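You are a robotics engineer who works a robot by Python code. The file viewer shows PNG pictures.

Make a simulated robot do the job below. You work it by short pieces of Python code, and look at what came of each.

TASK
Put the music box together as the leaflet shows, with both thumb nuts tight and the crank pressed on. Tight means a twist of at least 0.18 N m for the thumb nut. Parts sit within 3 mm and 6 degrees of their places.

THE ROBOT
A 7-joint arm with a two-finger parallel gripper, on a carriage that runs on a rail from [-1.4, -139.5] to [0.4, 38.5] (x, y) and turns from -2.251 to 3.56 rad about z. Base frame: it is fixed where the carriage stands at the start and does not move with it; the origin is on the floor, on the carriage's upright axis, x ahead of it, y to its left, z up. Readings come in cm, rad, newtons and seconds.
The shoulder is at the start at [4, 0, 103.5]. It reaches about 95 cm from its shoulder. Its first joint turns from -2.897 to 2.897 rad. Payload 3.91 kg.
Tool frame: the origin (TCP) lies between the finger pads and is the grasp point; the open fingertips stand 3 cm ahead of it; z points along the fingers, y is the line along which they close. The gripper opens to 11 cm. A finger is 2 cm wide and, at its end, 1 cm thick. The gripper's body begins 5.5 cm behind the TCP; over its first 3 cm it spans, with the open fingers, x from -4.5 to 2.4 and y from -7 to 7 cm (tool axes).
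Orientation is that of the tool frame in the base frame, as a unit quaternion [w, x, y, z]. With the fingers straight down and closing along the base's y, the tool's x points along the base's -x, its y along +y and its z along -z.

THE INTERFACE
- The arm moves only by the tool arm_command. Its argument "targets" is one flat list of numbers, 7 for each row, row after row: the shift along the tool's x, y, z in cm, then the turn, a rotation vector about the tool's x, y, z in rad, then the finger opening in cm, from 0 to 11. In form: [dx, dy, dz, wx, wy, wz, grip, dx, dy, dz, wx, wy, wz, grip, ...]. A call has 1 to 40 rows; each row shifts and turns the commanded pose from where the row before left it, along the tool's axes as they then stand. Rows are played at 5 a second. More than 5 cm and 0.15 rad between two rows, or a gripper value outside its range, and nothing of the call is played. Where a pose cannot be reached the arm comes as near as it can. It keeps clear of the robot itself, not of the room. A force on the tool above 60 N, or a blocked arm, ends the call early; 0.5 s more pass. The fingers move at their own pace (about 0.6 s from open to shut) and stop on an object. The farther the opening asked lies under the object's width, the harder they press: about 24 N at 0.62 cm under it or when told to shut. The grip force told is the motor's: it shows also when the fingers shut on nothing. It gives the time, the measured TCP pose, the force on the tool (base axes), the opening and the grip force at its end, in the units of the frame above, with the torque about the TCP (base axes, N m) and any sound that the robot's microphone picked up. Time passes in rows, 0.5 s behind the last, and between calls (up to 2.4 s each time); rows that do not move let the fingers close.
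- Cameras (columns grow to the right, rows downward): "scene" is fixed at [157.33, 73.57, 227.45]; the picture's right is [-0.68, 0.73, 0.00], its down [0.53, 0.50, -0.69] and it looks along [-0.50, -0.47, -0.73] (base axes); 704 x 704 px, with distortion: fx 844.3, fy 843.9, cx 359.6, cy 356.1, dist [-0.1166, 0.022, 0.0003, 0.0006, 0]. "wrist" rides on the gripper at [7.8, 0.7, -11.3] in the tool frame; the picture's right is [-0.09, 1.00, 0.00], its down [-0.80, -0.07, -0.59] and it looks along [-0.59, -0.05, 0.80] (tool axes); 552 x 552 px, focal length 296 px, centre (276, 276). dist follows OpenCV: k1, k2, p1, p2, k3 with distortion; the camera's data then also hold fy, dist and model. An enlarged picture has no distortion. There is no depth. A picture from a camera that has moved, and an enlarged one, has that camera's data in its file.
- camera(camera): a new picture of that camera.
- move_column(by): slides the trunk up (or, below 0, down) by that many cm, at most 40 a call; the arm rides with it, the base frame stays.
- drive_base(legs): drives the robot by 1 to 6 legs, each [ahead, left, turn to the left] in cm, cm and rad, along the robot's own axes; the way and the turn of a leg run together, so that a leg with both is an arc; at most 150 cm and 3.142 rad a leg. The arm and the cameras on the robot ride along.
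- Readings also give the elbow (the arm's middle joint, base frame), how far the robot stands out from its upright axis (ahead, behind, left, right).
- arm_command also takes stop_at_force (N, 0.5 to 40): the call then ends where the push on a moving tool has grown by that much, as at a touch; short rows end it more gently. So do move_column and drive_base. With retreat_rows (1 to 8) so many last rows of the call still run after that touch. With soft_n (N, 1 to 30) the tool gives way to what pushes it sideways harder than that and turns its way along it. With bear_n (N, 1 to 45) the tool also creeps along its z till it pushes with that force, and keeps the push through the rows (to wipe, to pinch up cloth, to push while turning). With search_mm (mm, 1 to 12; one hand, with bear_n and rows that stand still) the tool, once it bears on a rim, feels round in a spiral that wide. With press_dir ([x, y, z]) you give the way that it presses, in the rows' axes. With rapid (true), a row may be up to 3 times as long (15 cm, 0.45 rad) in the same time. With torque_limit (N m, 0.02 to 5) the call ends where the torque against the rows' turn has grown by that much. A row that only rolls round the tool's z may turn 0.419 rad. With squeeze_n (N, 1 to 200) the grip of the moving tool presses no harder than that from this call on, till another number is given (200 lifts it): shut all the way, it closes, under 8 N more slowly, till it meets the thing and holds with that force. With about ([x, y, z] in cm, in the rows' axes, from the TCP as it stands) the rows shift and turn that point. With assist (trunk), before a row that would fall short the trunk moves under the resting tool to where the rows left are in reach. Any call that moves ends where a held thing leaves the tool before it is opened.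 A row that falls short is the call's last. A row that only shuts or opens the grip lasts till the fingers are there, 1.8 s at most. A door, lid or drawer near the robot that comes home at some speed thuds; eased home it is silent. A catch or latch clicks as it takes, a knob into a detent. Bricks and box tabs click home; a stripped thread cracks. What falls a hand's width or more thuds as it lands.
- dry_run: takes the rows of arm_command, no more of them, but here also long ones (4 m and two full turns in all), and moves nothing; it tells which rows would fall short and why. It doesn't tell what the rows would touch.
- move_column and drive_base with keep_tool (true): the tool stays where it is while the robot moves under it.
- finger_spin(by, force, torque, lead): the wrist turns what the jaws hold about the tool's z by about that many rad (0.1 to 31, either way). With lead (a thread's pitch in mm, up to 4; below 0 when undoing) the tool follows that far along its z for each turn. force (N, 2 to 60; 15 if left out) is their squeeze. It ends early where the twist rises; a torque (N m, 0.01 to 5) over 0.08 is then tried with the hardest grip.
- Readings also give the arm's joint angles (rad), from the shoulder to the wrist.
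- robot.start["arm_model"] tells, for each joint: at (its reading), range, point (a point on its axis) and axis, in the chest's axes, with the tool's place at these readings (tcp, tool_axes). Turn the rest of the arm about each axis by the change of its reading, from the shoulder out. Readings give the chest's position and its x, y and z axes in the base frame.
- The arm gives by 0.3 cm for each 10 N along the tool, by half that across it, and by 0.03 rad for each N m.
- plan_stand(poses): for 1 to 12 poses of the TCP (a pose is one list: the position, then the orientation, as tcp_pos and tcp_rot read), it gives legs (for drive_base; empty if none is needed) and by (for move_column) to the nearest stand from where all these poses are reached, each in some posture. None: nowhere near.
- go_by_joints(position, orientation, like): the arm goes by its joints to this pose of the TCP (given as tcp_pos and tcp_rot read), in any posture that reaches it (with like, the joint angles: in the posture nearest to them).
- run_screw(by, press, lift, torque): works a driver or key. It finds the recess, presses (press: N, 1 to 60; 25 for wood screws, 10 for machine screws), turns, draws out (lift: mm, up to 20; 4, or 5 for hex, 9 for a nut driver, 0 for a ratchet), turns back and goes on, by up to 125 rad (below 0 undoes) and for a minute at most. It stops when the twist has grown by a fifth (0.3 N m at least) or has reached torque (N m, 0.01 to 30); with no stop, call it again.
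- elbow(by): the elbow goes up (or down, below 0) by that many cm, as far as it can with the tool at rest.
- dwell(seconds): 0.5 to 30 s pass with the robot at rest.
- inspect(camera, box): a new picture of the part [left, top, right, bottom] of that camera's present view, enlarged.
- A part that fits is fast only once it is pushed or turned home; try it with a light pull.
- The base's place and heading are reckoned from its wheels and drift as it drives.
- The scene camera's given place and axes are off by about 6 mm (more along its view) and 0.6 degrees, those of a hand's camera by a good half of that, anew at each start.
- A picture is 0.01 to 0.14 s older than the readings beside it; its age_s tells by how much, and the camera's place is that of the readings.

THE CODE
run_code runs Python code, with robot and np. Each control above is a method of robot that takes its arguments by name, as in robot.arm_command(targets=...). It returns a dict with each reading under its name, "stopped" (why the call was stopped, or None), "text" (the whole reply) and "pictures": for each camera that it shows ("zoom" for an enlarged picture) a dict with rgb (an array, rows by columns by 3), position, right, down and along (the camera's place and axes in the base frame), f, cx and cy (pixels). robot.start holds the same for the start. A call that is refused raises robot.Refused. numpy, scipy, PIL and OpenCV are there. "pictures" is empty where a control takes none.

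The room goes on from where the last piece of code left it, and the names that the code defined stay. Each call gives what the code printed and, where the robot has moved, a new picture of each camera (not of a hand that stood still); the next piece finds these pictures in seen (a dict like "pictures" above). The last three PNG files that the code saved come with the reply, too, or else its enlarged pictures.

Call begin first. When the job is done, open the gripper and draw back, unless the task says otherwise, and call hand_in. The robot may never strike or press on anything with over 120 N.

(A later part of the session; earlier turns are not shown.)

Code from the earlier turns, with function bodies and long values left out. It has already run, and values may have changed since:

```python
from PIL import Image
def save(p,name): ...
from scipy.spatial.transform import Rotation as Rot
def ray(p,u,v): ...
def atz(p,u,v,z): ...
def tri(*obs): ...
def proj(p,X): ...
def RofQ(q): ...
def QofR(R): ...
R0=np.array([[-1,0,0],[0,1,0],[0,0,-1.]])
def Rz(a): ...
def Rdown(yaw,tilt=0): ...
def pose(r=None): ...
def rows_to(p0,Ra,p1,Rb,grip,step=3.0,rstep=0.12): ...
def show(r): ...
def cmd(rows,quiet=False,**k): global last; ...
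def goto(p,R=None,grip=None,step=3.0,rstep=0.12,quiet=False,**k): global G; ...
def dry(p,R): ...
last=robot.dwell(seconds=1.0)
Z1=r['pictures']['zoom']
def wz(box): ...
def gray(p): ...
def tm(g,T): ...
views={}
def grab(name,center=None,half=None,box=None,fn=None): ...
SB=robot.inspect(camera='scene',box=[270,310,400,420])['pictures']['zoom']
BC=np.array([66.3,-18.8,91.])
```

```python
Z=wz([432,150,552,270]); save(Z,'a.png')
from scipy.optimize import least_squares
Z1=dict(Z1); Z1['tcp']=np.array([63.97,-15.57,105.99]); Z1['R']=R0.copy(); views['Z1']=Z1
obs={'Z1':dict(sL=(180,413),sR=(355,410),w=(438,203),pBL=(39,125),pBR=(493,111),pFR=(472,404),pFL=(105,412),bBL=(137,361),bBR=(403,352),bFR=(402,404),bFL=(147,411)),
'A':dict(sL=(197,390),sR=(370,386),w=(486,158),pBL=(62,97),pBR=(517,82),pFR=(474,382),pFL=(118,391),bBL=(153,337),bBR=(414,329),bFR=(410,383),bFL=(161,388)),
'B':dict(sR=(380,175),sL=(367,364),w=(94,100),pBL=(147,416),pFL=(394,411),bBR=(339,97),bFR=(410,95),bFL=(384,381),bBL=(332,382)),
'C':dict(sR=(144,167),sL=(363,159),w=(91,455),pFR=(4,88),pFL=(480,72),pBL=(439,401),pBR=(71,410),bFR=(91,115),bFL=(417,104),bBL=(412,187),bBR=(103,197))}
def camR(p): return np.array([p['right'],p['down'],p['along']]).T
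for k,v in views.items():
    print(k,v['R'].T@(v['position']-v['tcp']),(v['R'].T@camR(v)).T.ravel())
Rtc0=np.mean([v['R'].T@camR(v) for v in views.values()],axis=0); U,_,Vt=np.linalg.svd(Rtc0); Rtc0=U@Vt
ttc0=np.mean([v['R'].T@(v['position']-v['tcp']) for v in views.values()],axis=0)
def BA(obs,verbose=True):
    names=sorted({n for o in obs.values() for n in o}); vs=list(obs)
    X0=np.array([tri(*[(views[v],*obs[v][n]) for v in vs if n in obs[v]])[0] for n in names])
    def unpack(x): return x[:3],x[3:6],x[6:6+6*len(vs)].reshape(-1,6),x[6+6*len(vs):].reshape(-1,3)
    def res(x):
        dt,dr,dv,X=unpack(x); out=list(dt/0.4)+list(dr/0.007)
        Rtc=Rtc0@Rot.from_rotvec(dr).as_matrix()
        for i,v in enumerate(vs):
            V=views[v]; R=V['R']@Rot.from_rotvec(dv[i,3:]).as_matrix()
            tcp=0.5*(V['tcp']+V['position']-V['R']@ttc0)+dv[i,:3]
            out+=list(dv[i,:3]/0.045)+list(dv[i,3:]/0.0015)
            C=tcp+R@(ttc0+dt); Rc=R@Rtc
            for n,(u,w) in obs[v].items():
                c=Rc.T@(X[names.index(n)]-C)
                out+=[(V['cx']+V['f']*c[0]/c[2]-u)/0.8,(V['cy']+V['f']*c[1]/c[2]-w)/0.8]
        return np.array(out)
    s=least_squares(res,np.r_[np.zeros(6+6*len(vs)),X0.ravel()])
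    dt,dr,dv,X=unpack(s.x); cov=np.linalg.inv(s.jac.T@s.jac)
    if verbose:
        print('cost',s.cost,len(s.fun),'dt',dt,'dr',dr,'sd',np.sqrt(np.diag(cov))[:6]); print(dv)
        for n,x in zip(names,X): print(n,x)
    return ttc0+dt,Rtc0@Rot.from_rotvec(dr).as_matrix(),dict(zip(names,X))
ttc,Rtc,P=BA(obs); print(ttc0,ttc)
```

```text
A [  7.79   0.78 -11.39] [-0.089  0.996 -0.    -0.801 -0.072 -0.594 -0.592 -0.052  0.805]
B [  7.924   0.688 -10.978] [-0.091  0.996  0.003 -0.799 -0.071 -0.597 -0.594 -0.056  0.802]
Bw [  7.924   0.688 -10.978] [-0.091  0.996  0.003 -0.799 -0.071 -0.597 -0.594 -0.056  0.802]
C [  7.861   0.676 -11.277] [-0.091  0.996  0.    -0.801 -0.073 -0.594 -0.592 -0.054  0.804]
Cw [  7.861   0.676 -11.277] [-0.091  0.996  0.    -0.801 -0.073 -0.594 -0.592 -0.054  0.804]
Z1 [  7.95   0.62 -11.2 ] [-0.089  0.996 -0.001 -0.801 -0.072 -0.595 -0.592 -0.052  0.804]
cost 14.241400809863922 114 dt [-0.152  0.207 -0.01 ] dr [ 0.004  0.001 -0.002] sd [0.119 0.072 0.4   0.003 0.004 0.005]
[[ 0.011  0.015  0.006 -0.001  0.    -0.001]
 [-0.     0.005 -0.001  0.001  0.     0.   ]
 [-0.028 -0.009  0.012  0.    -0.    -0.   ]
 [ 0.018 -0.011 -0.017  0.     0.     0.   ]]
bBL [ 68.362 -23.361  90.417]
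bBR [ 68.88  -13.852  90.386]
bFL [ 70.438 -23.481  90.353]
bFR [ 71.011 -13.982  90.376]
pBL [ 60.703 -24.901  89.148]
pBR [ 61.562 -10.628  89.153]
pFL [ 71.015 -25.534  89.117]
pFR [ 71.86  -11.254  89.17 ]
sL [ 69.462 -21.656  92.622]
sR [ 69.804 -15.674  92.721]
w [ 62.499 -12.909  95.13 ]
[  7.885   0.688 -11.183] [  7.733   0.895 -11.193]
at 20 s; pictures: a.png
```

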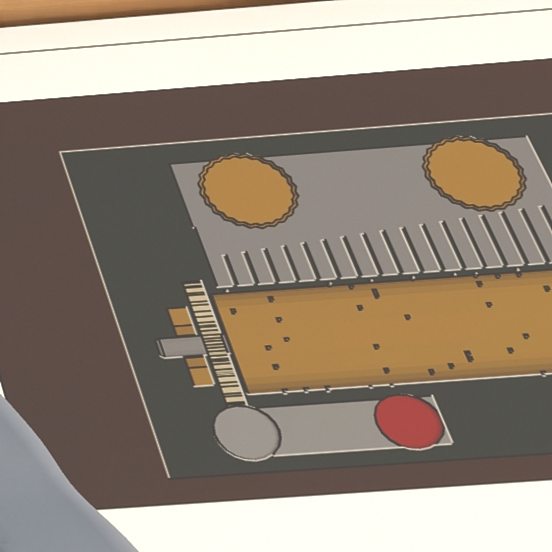

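```python
def fix(Z):
    """camera pose from the fitted mount"""
    V=dict(Z); R=Z['R']; tcp=0.5*(Z['tcp']+Z['position']-R@ttc0)
    Rc=R@Rtc; V['position']=tcp+R@ttc; V['right'],V['down'],V['along']=Rc.T; V['tcpf']=tcp
    return V
def toolcam(Z):
    V=dict(Z); V['position']=ttc.copy(); V['right'],V['down'],V['along']=Rtc.T
    return V
goto([66,-8,104],Rdown(-np.pi*0.75))
goto([69,5,101],Rdown(-np.pi/2))
grab('cyA',[69,7,88],110,fn='a.png')
```

```text
t 21.8 p [ 66.32  -8.04 104.04] yaw -2.3602 z [ 0.003 -0.001 -1.   ] F [0.1, 0.0, 0.1] T [-0.03, 0.02, -0.02] open 10.98 gf 0.0 stop None
t 23.7 p [ 68.92   5.08 101.01] yaw -1.5708 z [-0.001 -0.001 -1.   ] F [-0.1, -0.1, -0.5] T [0.01, 0.01, -0.04] open 10.98 gf 0.1 stop None
at 24 s; pictures: scene, wrist, a.png
```

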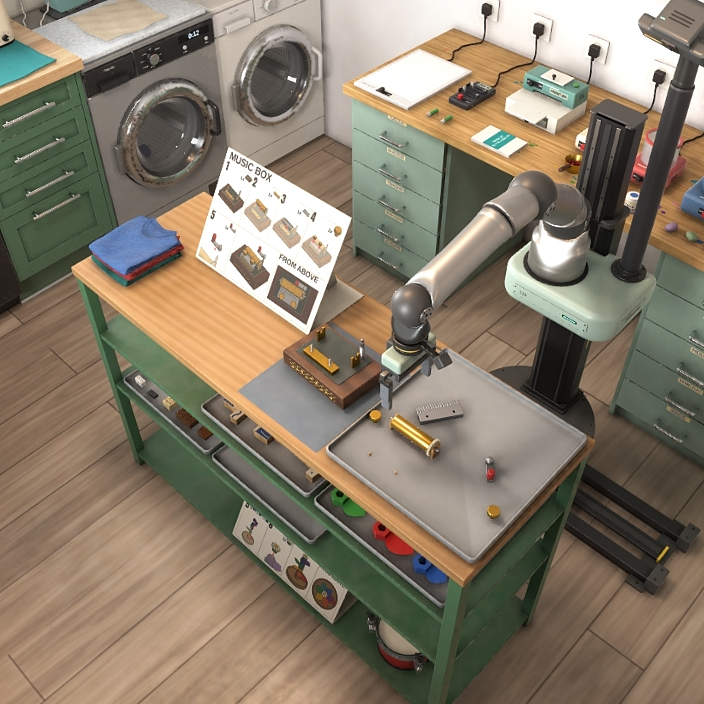

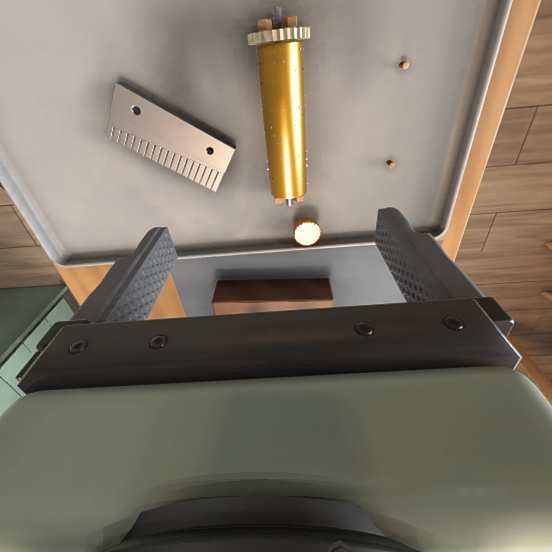

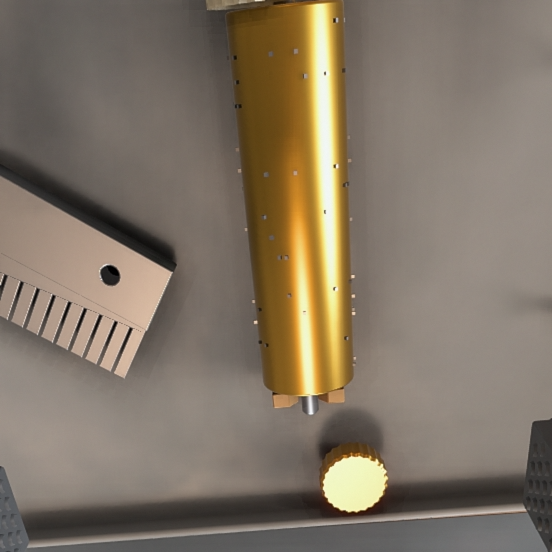

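```python
grab('cyA2',box=[160,0,400,240],fn='a.png')
goto([70,6,101],Rdown(-np.pi/4))
goto([69,7,100],Rdown(0))
grab('cyB',[68,7,88],130,fn='b.png')
```

```text
t 25.5 p [ 69.93   5.98 101.03] yaw -0.7796 z [-0.001 -0.002 -1.   ] F [0.4, 0.2, 0.4] T [0.02, 0.0, 0.01] open 10.98 gf 0.1 stop None
t 27.3 p [ 68.97   6.93 100.14] yaw -0.0000 z [ 0.004  0.    -1.   ] F [0.1, 0.0, -0.4] T [0.01, 0.0, -0.02] open 10.98 gf 0.0 stop None
at 27 s; pictures: scene, wrist, a.png, b.png
```

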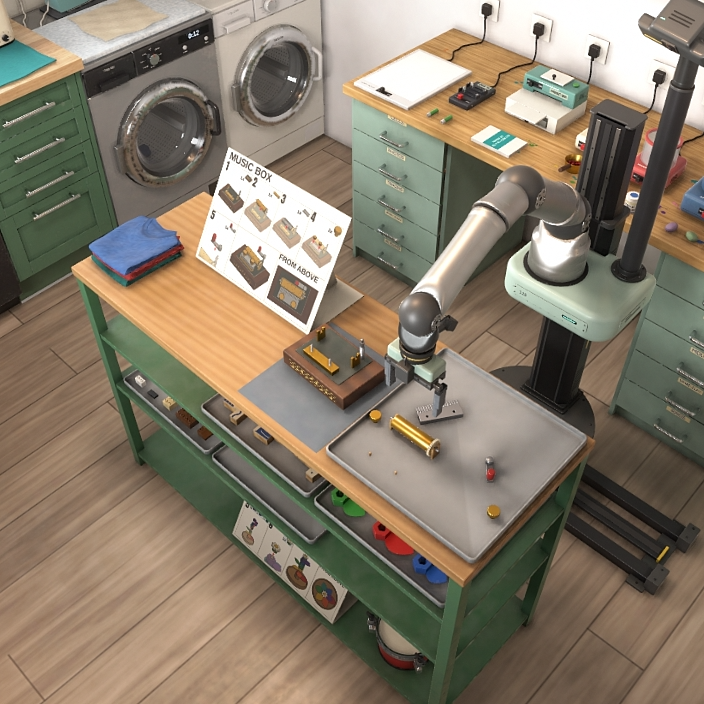

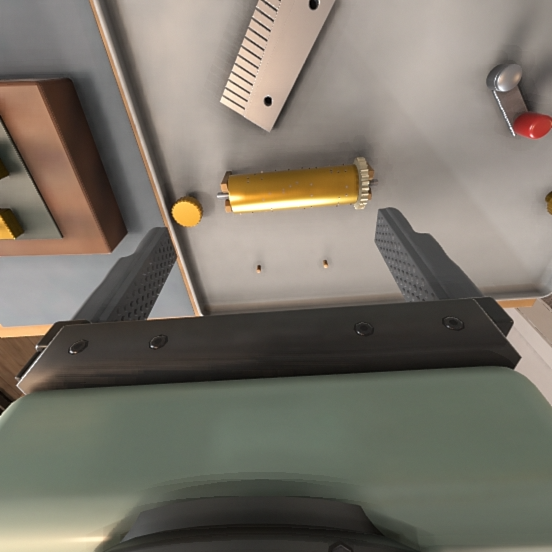

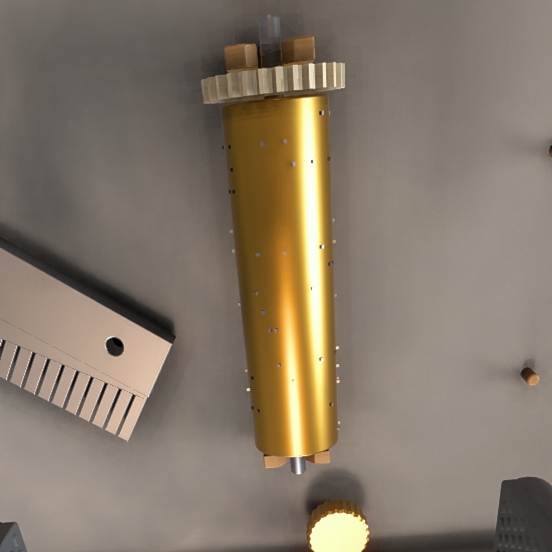

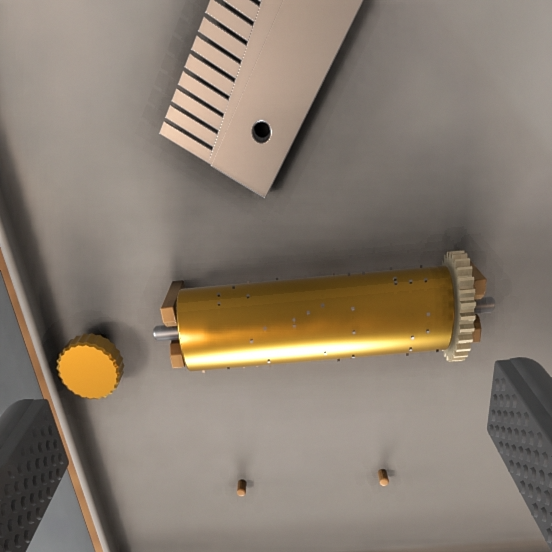

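```python
def T3(*o): return tri(*[(fix(views[k]),u,v) for k,u,v in o])
print('axle -y',T3(('cyA2',298,469),('cyB',155,333)))
print('axle +y',T3(('cyA2',269,16),('cyB',494,305)))
print('slot L',T3(('A',113,239),('B',233,409),('C',423,323),('Z1',91,266)))
print('slot R',T3(('A',466,231),('B',211,54),('C',82,330),('Z1',445,258)))
print('L back top',T3(('A',98,215),('B',208,425),('C',426,359),('Z1',73,247)))
print('L front top',T3(('A',111,280),('B',256,424),('C',433,299),('Z1',87,307)))
print('R back top',T3(('A',478,205),('B',173,59),('C',79,368),('Z1',449,238)))
print('R front top',T3(('A',469,269),('B',245,56),('C',66,309),('Z1',446,297)))
print('nut1 top',T3(('cyA',353,484),('cyB',89,372)))
print('comb hole',T3(('cyA',110,274),('cyB',261,131)), 'corner',T3(('cyA',176,265),('cyB',265,197)),T3(('cyA',125,378),('cyB',159,133)))
print('peg',T3(('cyA2',533,380),('cyB',242,492)))
F={}
ims=[]
for g in (6,3,0):
    cmd([[0,0,0,0,0,0,g]]*3,quiet=True)
    Z=dict(wz([196,176,356,336])); Z['open']=last['opening']; F[g]=Z; ims.append(Z['rgb']); print(last['opening'])
G=0
for i,n in enumerate('abc'): Image.fromarray(ims[i]).save(n+'.png')
```

```text
axle -y (array([70.056,  2.233, 87.323]), [0.091, 0.091])
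axle +y (array([70.037, 15.301, 87.598]), [0.028, 0.028])
slot L (array([ 64.529, -23.694,  91.432]), [0.012, 0.092, 0.069, 0.036])
slot R (array([ 65.245, -12.437,  91.466]), [0.034, 0.064, 0.056, 0.006])
L back top (array([ 63.612, -23.741,  92.33 ]), [0.028, 0.073, 0.058, 0.058])
L front top (array([ 65.487, -23.803,  92.446]), [0.032, 0.044, 0.012, 0.058])
R back top (array([ 64.289, -12.373,  92.447]), [0.013, 0.022, 0.007, 0.029])
R front top (array([ 66.185, -12.474,  92.403]), [0.022, 0.039, 0.047, 0.042])
nut1 top (array([71.467, -0.838, 87.346]), [0.047, 0.047])
comb hole (array([63.704,  7.052, 86.081]), [0.057, 0.057]) corner (array([65.879,  6.991, 85.548]), [0.092, 0.092]) (array([63.456,  3.509, 86.084]), [0.049, 0.049])
peg (array([79.064,  4.455, 85.893]), [0.018, 0.018])
5.96
3.04
0.0
at 31 s; pictures: scene, wrist, a.png, b.png, c.png
```

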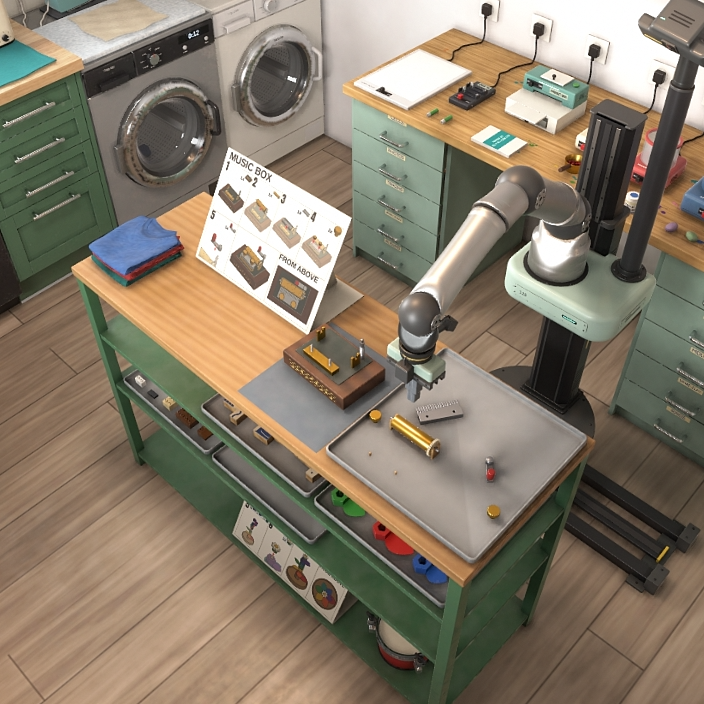

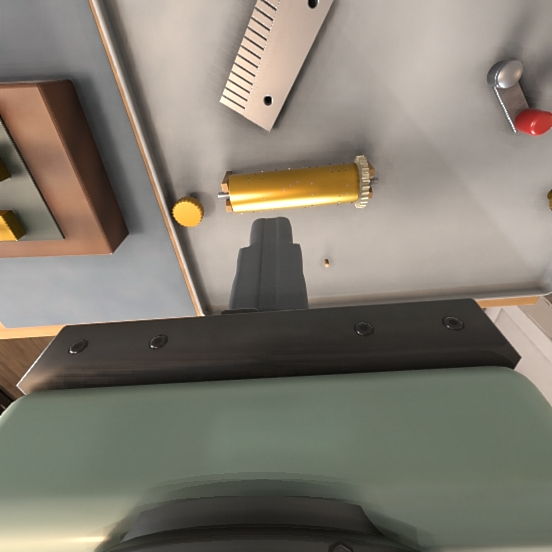

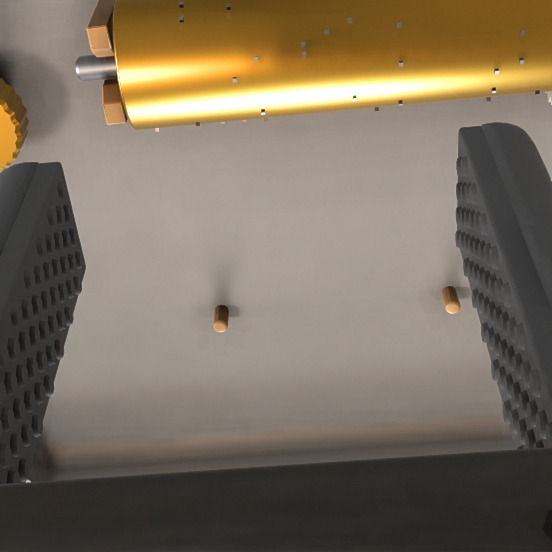

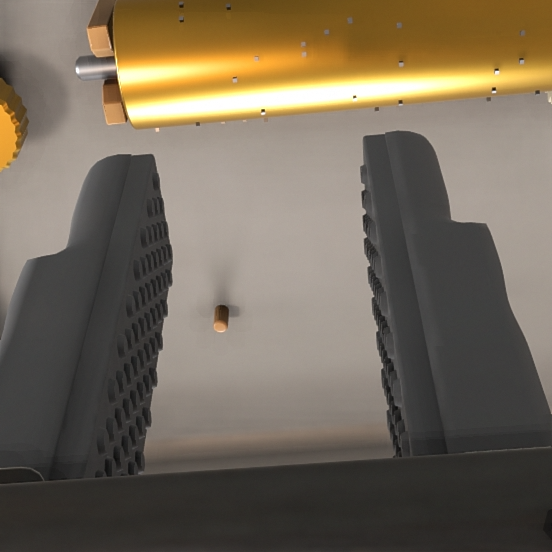

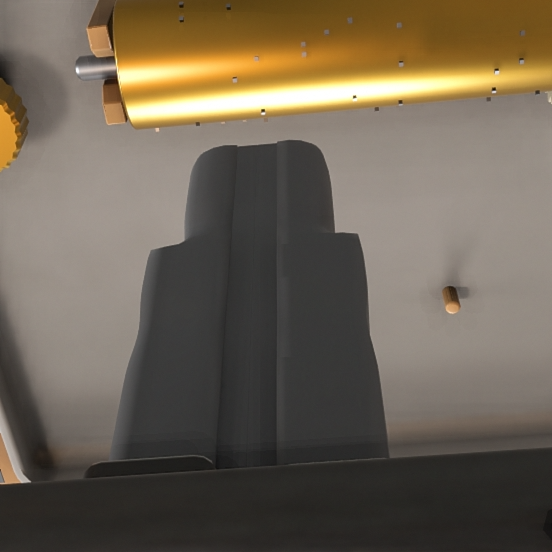

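```python
def solve_corner(o):
    def res(x):
        out=[]
        for g,s,u,v in o:
            V=toolcam(F[g]); X=np.array([x[0],x[1]+s*(F[g]['open']/2+x[3]),x[2]])
            out+=list(proj(V,X)-[u,v])
        return out
    s=least_squares(res,[1,0,3,0]); print(s.x,np.round(s.fun,1))
solve_corner([(6,-1,61,163),(6,1,459,128),(3,-1,154,154),(3,1,363,136)])
solve_corner([(6,-1,86,268),(6,1,456,240),(3,-1,173,262),(3,1,364,247)])
for X in [(1,0,3),(-1,0,3),(0,0,0),(1,0,-3)]: print(X,proj(toolcam(F[0]),X))
ims=[]
for g in (1.5,10):
    cmd([[0,0,0,0,0,0,g]]*4,quiet=True)
    if g<5:
        Z=dict(wz([230,200,310,280])); 
    else:
        Z=dict(wz([156,156,396,396]))
    Z['open']=last['opening']; F[g]=Z; ims.append(Z['rgb']); print(last['opening'])
G=10
for i,n in enumerate('ab'): Image.fromarray(ims[i]).save(n+'.png')
```

```text
[0.977 0.001 3.269 0.094] [-0.1 -1.6  0.1  1.  -0.  -0.2  0.   0.8]
[-0.847 -0.002  3.049  0.038] [-0.6  0.2 -0.6  0.2  0.6 -0.5  0.6  0.1]
(1, 0, 3) [257.445 151.685]
(-1, 0, 3) [269.591 263.946]
(0, 0, 0) [261.301 318.859]
(1, 0, -3) [248.316 404.876]
1.44
10.06
at 34 s; pictures: scene, wrist, a.png, b.png
```

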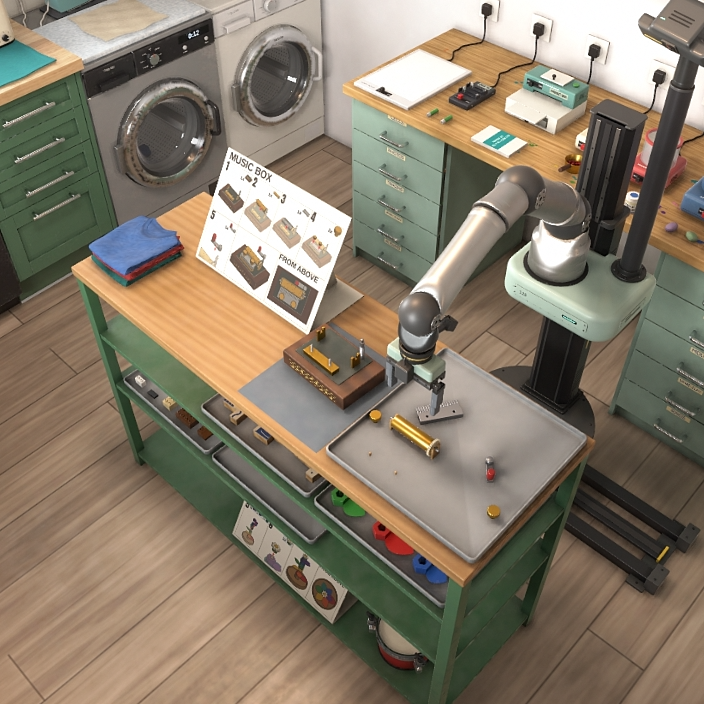

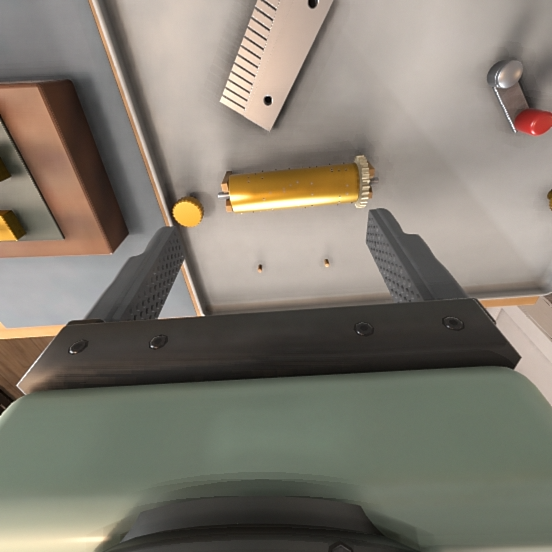

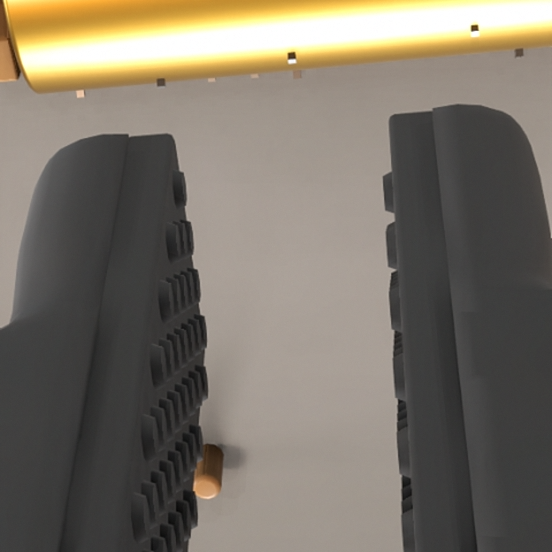

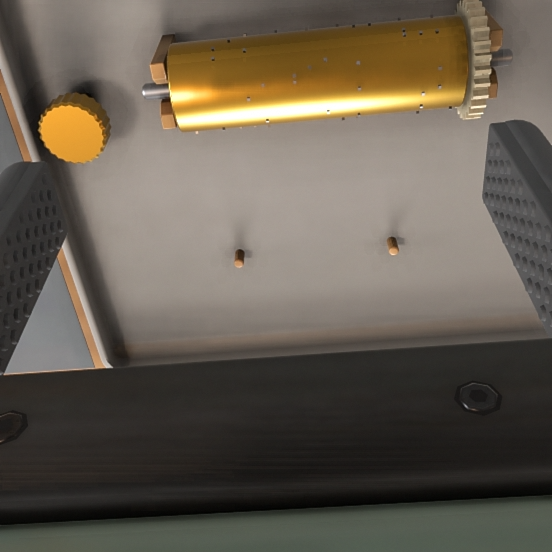

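```python
def tcpnow():
    W=robot.camera(camera='wrist')['pictures']['wrist']; p,R=pose()
    return 0.5*(p+W['position']-R@ttc0)
def settle(p,R=None,tol=0.08,n=3,**k):
    for i in range(n):
        e=np.array(p)-tcpnow(); p0,Ra=pose()
        rv=Rot.from_matrix(Ra.T@R).as_rotvec() if R is not None else np.zeros(3)
        if np.linalg.norm(e)<tol and np.linalg.norm(rv)<0.006: break
        if np.linalg.norm(rv)<0.004: rv=np.zeros(3)
        cmd([list(Ra.T@e)+list(rv)+[G]],quiet=True,**k)
    show(last); print('tcp',tcpnow())
goto([70,8,98],Rdown(-np.pi/4),grip=5.2)
goto([70.05,8.75,93.5],Rdown(-np.pi/2))
settle([70.05,8.75,93.5],Rdown(-np.pi/2))
Z=grab('cyC',box=[130,20,410,300],fn='a.png')
```

```text
t 35.3 p [70.08  8.15 97.74] yaw -0.7796 z [-0.001  0.007 -1.   ] F [-0.5, 0.6, 0.7] T [-0.04, 0.0, 0.0] open 5.2 gf 0.0 stop None
t 37.2 p [69.96  8.56 93.52] yaw -1.5750 z [-0.001 -0.004 -1.   ] F [-0.6, -0.5, 0.0] T [-0.03, -0.05, 0.0] open 5.2 gf 0.0 stop None
t 39.0 p [70.24  8.67 93.51] yaw -1.5680 z [-0.001  0.004 -1.   ] F [0.3, -0.4, 0.0] T [0.01, -0.03, 0.01] open 5.2 gf 0.1 stop None
tcp [70.194  8.745 93.487]
at 39 s; pictures: scene, wrist, a.png
```

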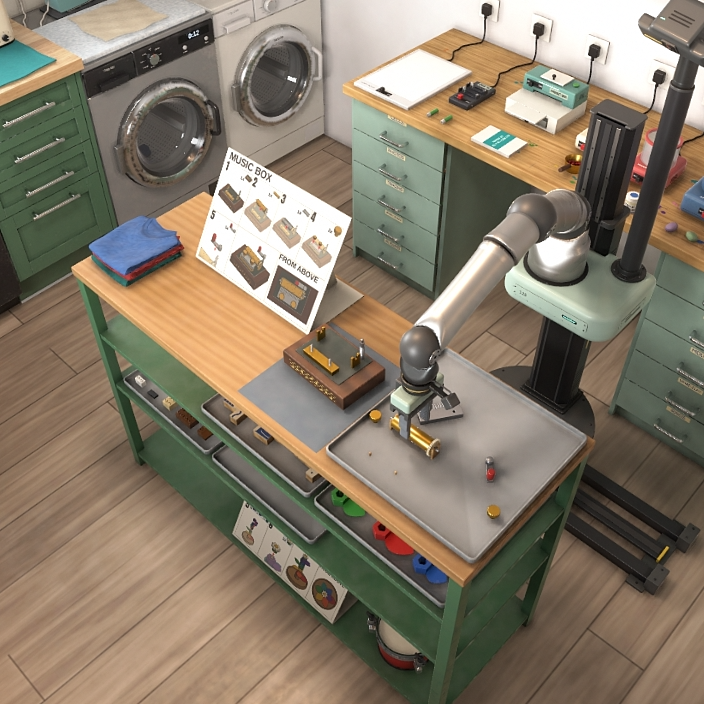

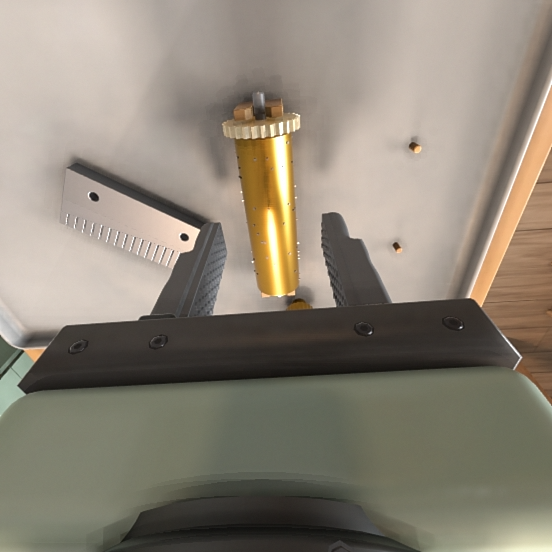

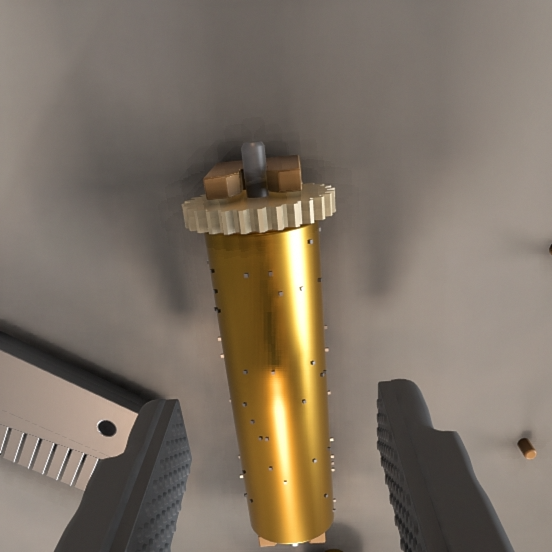

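```python
V=fix(views['cyC']);V2=fix(views['cyA2']);VB=fix(views['cyB'])
print('axle +y',T3(('cyA2',269,16),('cyB',494,305),('cyC',253,143)))
za=87.45
print('body edges',atz(V,207,240,za),atz(V,320,232,za),atz(V,250,520,za),atz(V,333,515,za))
print(atz(V2,222,110,za),atz(V2,329,102,za),atz(V2,255,445,za),atz(V2,338,440,za))
print('gear edges',atz(V,183,205,za),atz(V,185,228,za),atz(V,337,188,za),atz(V,336,212,za))
print(atz(V2,201,82,za),atz(V2,203,103,za),atz(V2,345,64,za),atz(V2,345,86,za))
print('gear top',atz(V2,273,66,za+1.8),atz(V2,274,93,za+1.8),atz(V,257,208,za+1.8),atz(V,258,233,za+1.8))
print('body end top',atz(V2,297,456,za+1.4),atz(VB,179,330,za+1.3))
print('cradle +',T3(('cyA2',241,56),('cyC',222,187)),T3(('cyA2',298,50),('cyC',285,182)))
print('cradle -',atz(V2,263,468,88.),atz(V2,330,463,88.),atz(VB,170,345,88),atz(VB,171,367,88))
VBB=fix(views['B'])
print('bearing R',[atz(VBB,u,v,92.42) for u,v in [(165,47),(166,70),(255,45),(255,67)]])
print('slot R',[atz(VBB,u,v,91.45) for u,v in [(199,54),(223,54)]])
print('bearing L',[atz(VBB,u,v,92.42) for u,v in [(201,420),(201,431),(263,418),(263,429)]])
```

```text
axle +y (array([70.04 , 15.279, 87.635]), [0.046, 0.014, 0.035])
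body edges [68.514 13.085 87.45 ] [71.623 13.024 87.45 ] [68.494  3.338 87.45 ] [71.589  3.314 87.45 ]
[68.5   13.451 87.45 ] [71.58  13.361 87.45 ] [68.468  3.463 87.45 ] [71.573  3.384 87.45 ]
gear edges [68.021 13.997 87.45 ] [67.967 13.436 87.45 ] [72.123 14.05  87.45 ] [72.076 13.482 87.45 ]
[67.988 14.127 87.45 ] [67.977 13.658 87.45 ] [72.054 14.158 87.45 ] [72.044 13.678 87.45 ]
gear top [70.028 14.184 89.25 ] [70.009 13.635 89.25 ] [70.093 14.037 89.25 ] [70.053 13.486 89.25 ]
body end top [69.998  3.455 88.85 ] [69.541  3.398 88.75 ]
cradle + (array([69.232, 14.487, 88.647]), [0.027, 0.027]) (array([70.757, 14.47 , 88.692]), [0.043, 0.043])
cradle - [68.709  2.76  88.   ] [71.214  2.738 88.   ] [70.382  2.792 88.   ] [71.29   2.658 88.   ]
bearing R [array([ 64.105, -12.07 ,  92.42 ]), array([ 64.043, -12.588,  92.42 ]), array([ 66.511, -12.231,  92.42 ]), array([ 66.464, -12.726,  92.42 ])]
slot R [array([ 64.908, -12.345,  91.45 ]), array([ 65.58 , -12.402,  91.45 ])]
bearing L [array([ 63.469, -23.436,  92.42 ]), array([ 63.404, -23.897,  92.42 ]), array([ 65.74 , -23.547,  92.42 ]), array([ 65.7  , -24.008,  92.42 ])]
at 39 s; pictures: none, as the robot has not moved
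```

```python
p=tcpnow(); tgt=np.array([70.04,8.8,89.7]); p0,Ra=pose()
d=Ra.T@(tgt-p)
cmd([list(d/4)+[0,0,0,G]]*4,stop_at_force=8)
print(tcpnow())
settle(tgt,Rdown(-np.pi/2),tol=0.1,n=2)
Z=grab('cyD',box=[150,80,390,320],fn='a.png')
```

```text
t 40.8 p [70.    8.74 89.8 ] yaw -1.5680 z [-0.001  0.004 -1.   ] F [0.7, 0.1, -0.1] T [0.03, 0.01, 0.0] open 5.2 gf 0.1 stop None
[70.024  8.715 89.767]
t 41.8 p [70.06  8.91 89.67] yaw -1.5793 z [-0.001 -0.004 -1.   ] F [-0.1, 0.2, -0.1] T [0.02, 0.0, 0.05] open 5.2 gf 0.0 stop None
tcp [69.975  8.882 89.576]
at 42 s; pictures: scene, wrist, a.png
```

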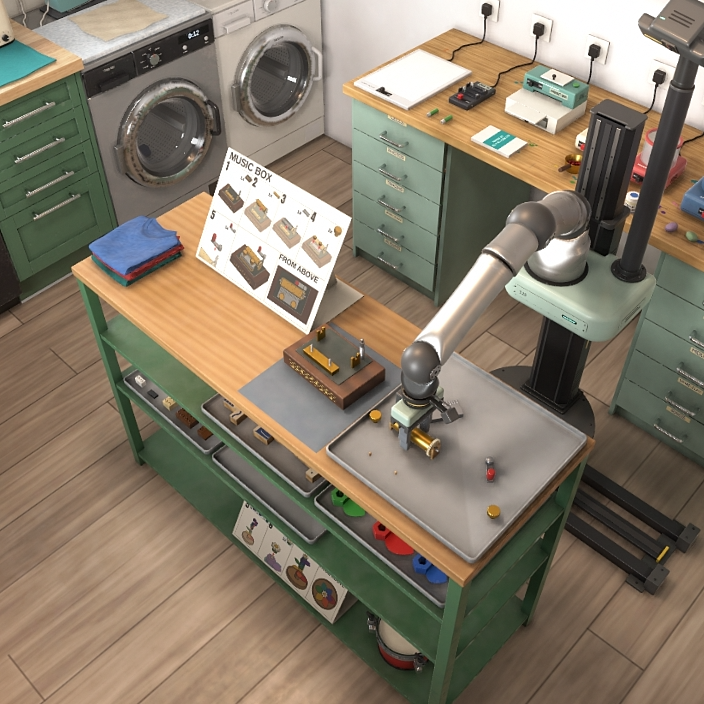

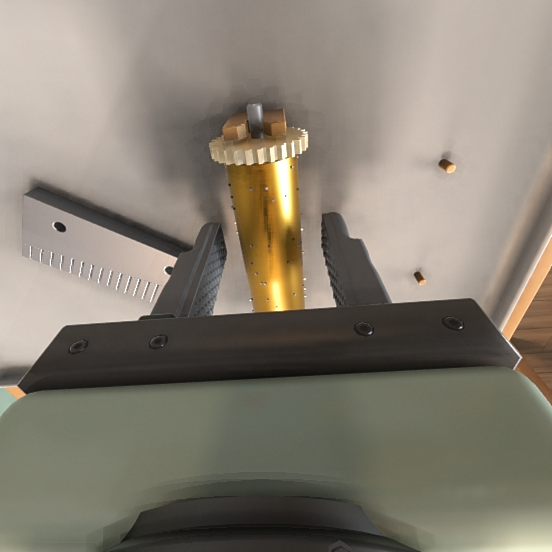

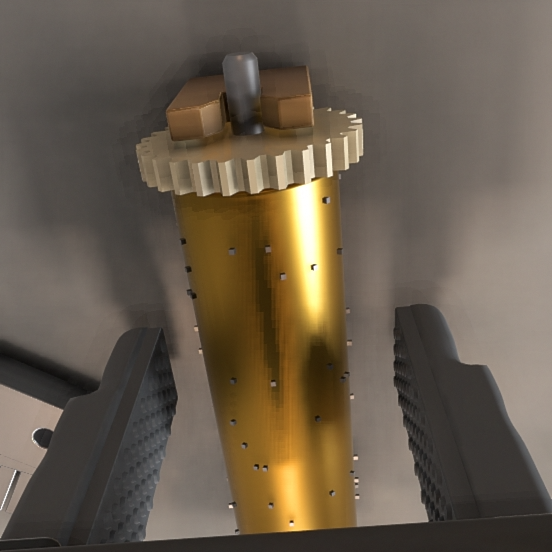

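```python
G=0
cmd([[0,0,0,0,0,0,0]]*3,squeeze_n=18)
pg=tcpnow(); print(pg)
Z=grab('cyE',box=[150,80,390,320],fn='a.png')
cmd([[0,0,-0.5,0,0,0,0]]*4+[[0,0,-2,0,0,0,0]]*3,stop_at_force=12)
Z=grab('cyF',box=[150,80,390,320],fn='b.png')
```

```text
t 43.2 p [70.04  8.91 89.66] yaw -1.5793 z [-0.003 -0.006 -1.   ] F [-2.1, 1.2, -0.2] T [-0.03, 0.03, 0.01] open 3.2 gf 16.1 stop None
[69.962  8.874 89.572]
t 46.9 p [70.21  8.83 97.35] yaw -1.5793 z [-0.001 -0.004 -1.   ] F [-0.1, -0.6, -2.0] T [0.0, -0.02, -0.03] open 3.2 gf 15.8 stop None
at 47 s; pictures: scene, wrist, a.png, b.png
```

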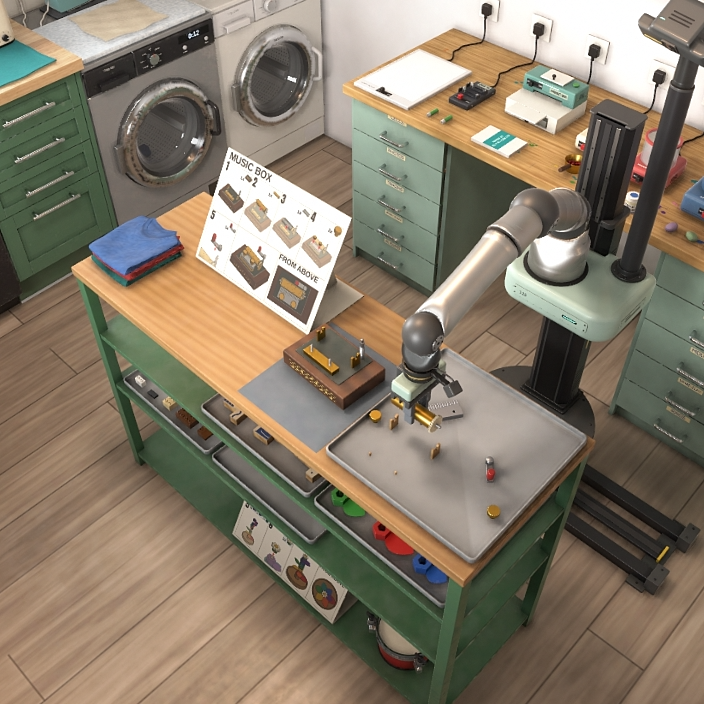

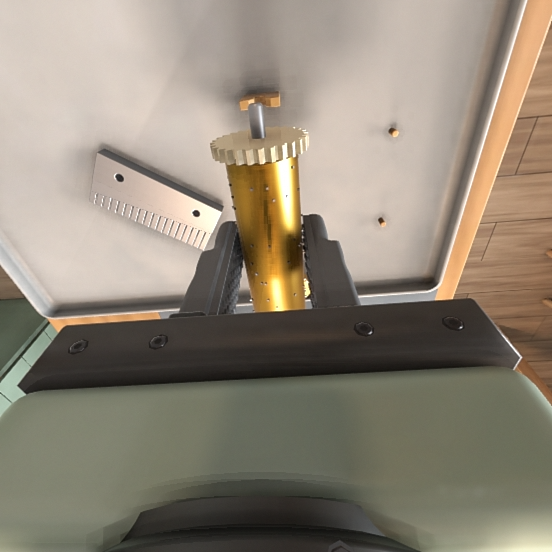

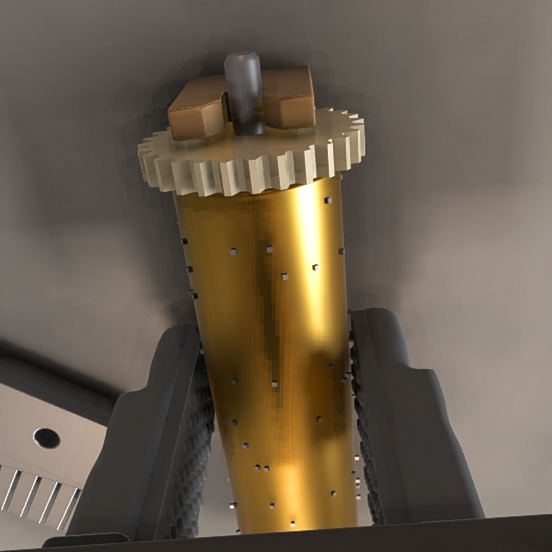

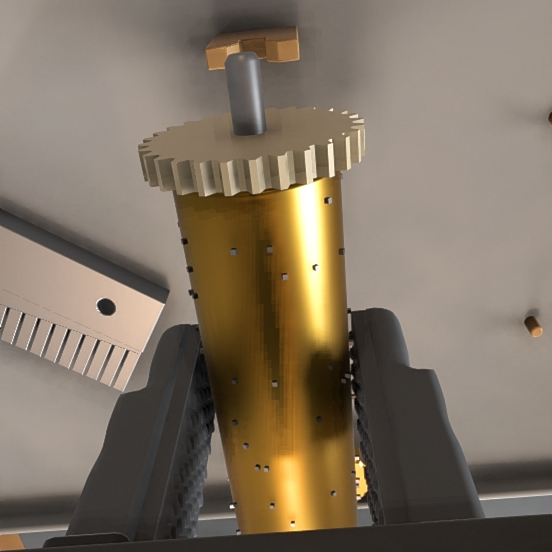

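```python
Vt=toolcam(views['cyF'])
print('gear face at axle',atz(Vt,248,134,2.03-0.3),'axle end',atz(Vt,241,54,2.03))
print('body edges',[atz(Vt,u,v,2.03) for u,v in [(176,205),(341,190),(240,520),(356,515)]])
yb=-np.pi/2-0.06
goto([70.1,8.8,102],Rdown(-np.pi/2),step=2)
goto([65.05,-18.05,102],Rdown(yb),step=2.5)
goto([65.05,-18.05,99.5],Rdown(yb),step=1)
settle([65.05,-18.05,99.5],Rdown(yb),tol=0.1,n=2)
Z=grab('cyG',box=[170,40,350,220],fn='a.png')
```

```text
gear face at axle [ 5.224 -0.079  1.73 ] axle end [ 6.415 -0.064  2.03 ]
body edges [array([ 4.044, -1.624,  2.03 ]), array([4.044, 1.52 , 2.03 ]), array([-4.046, -1.466,  2.03 ]), array([-4.135,  1.549,  2.03 ])]
t 48.0 p [ 69.78   8.96 102.11] yaw -1.5680 z [ 0.001 -0.001 -1.   ] F [-0.3, 0.6, -2.9] T [-0.01, 0.02, -0.02] open 3.2 gf 15.8 stop None
t 50.6 p [ 65.19 -18.11 102.13] yaw -1.6330 z [-0.001  0.001 -1.   ] F [-0.5, 0.7, -1.2] T [0.0, -0.03, 0.01] open 3.2 gf 16.9 stop None
t 51.6 p [ 65.13 -18.    99.46] yaw -1.6302 z [-0.001  0.001 -1.   ] F [-0.4, 0.2, -1.3] T [0.0, -0.02, -0.02] open 3.2 gf 16.9 stop None
t 51.6 p [ 65.13 -18.    99.46] yaw -1.6302 z [-0.001  0.001 -1.   ] F [-0.4, 0.2, -1.3] T [0.0, -0.02, -0.02] open 3.2 gf 16.9 stop None
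tcp [ 65.09  -17.977  99.498]
at 52 s; pictures: scene, wrist, a.png
```

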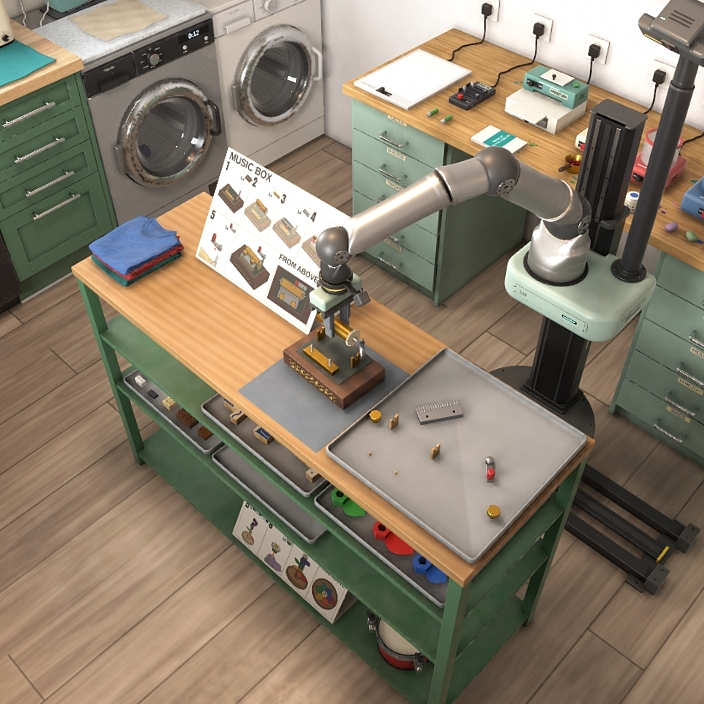

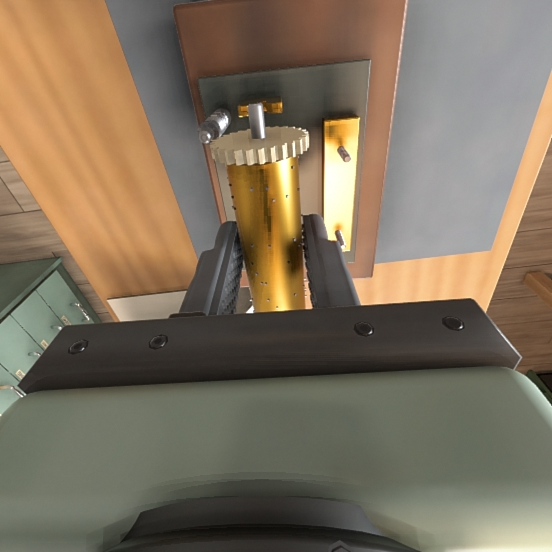

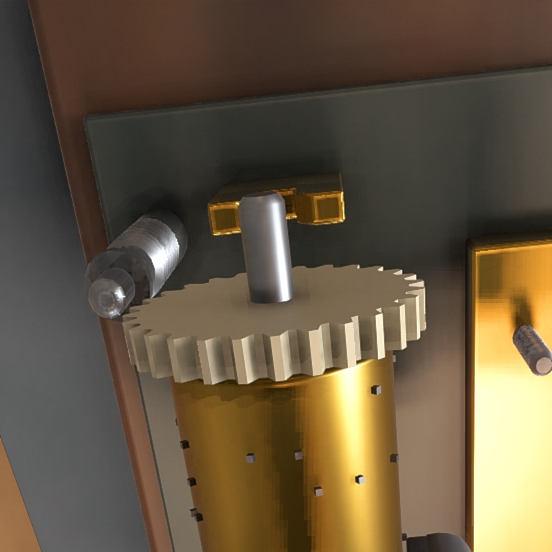

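```python
Vt=toolcam(views['cyG']); zt=99.5-92.42
c=[atz(Vt,u,v,zt) for u,v in [(213,236),(345,221),(209,205),(344,191)]]
print(c,np.mean(c,axis=0))
print('worm',atz(Vt,106,299,99.5-95.13),'stud',atz(Vt,543,366,99.5-92.68))
print('gear',atz(Vt,123,322,2.03),atz(Vt,426,285,2.03),atz(Vt,271,302,1.73))
```

```text
[array([ 5.348, -1.354,  7.08 ]), array([5.376, 1.02 , 7.08 ]), array([ 5.835, -1.346,  7.08 ]), array([5.838, 1.037, 7.08 ])] [ 5.599 -0.161  7.08 ]
worm [ 4.973 -2.852  4.37 ] stud [2.642 4.6   6.82 ]
gear [ 5.082 -2.124  2.03 ] [5.181 2.005 2.03 ] [ 5.214 -0.059  1.73 ]
at 52 s; pictures: none, as the robot has not moved
```

```python
cmd([[0,0,0.45,0,0,0,0]]*6,stop_at_force=4)
p=tcpnow();print(p)
Z=grab('cyH',box=[170,40,350,220],fn='a.png')
```

```text
t 53.1 p [ 64.98 -18.04  96.63] yaw -1.6330 z [-0.001  0.001 -1.   ] F [-1.2, 0.3, -1.3] T [-0.01, 0.0, -0.01] open 3.2 gf 16.2 stop None
[ 64.979 -17.97   96.713]
at 53 s; pictures: scene, wrist, a.png
```

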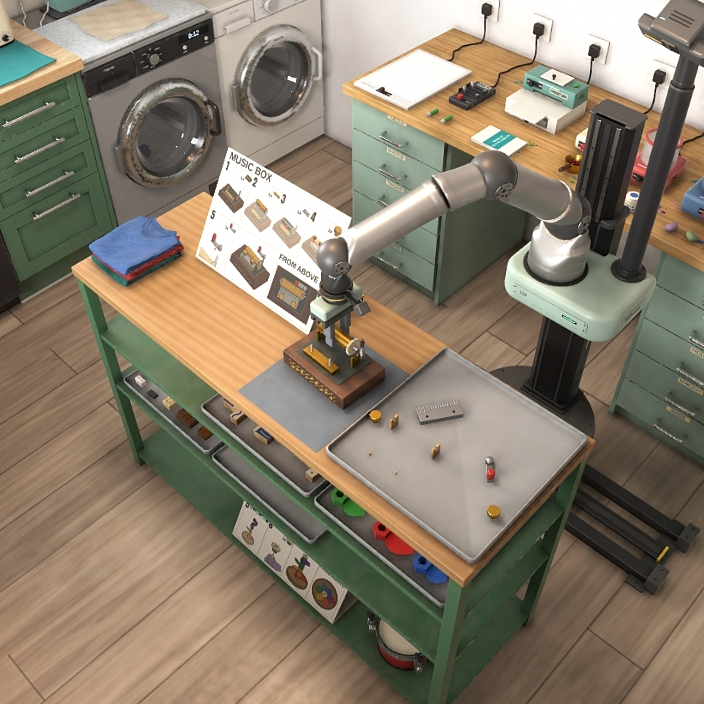

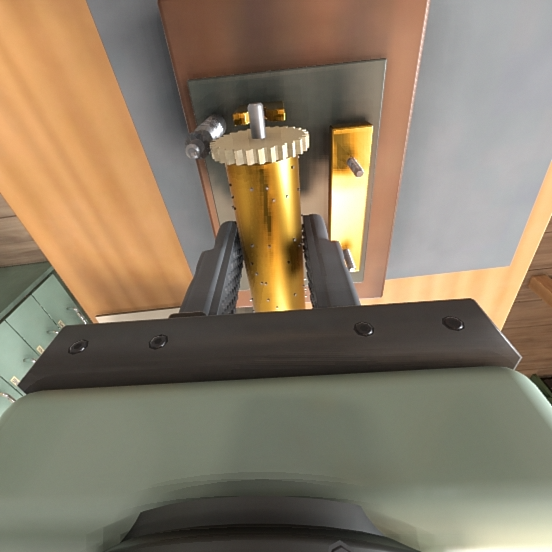

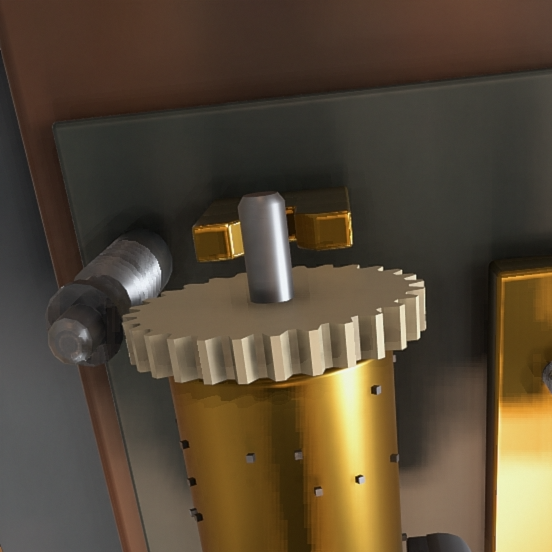

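```python
Vt=toolcam(views['cyH']); zt=96.7-92.42
c=[atz(Vt,u,v,zt) for u,v in [(197,262),(353,247),(193,226),(352,212)]]
print(c,np.mean(c,axis=0))
cmd([[0,0,0.25,0,0,0,0]]*13,stop_at_force=4)
p=tcpnow();print(p); print(last['text'])
Z=grab('cyI',box=[170,40,350,220],fn='a.png')
save(robot.inspect(camera='scene',box=[290,300,390,400])['pictures']['zoom'],'b.png')
```

```text
[array([ 5.383, -1.312,  4.28 ]), array([5.377, 1.096, 4.28 ]), array([ 5.873, -1.288,  4.28 ]), array([5.846, 1.114, 4.28 ])] [ 5.62  -0.098  4.28 ]
t 56.1 p [ 65.   -17.95  93.91] yaw -1.6330 z [-0.004 -0.001 -1.   ] F [-2.4, 0.3, -1.3] T [0.01, 0.03, -0.02] open 3.2 gf 16.2 stop stopped in row 12: the force on the tool changed by as much as was asked; the commanded pose now lies on the row's line, as far along as the tool got
[ 64.898 -17.906  93.941]
time_s: 56.1
tcp_pos: [65.0, -17.95, 93.91]
tcp_rot: [-0.001, 0.729, 0.685, -0.002]
force: [-2.4, 0.3, -1.3]
wrist_torque: [0.01, 0.03, -0.02]
opening: 3.2
grip_force: 16.2
joint angles: [0.093, 0.82, -0.34, 1.246, 0.274, 1.124, 1.183]
elbow: [33.77, -3.87, 126.66]
joints allow a turn about the tool's z of: [2.094, -4.712]
trunk travel left (down, up): [-48.0, 11.0]
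robot x, y, heading: [0.04, 0.1, 0.004]
stands out: [70.7, 20.9, 59.6, 160.6]
chest position: [-0.0, 0.02, 103.49]
chest axes: [[1.0, 0.0, 0.0001], [0.0, 1.0, 0.0], [-0.0001, 0.0, 1.0]]
stopped in row 12: the force on the tool changed by as much as was asked; the commanded pose now lies on the row's line, as far along as the tool got
at 56 s; pictures: scene, wrist, a.png, b.png
```

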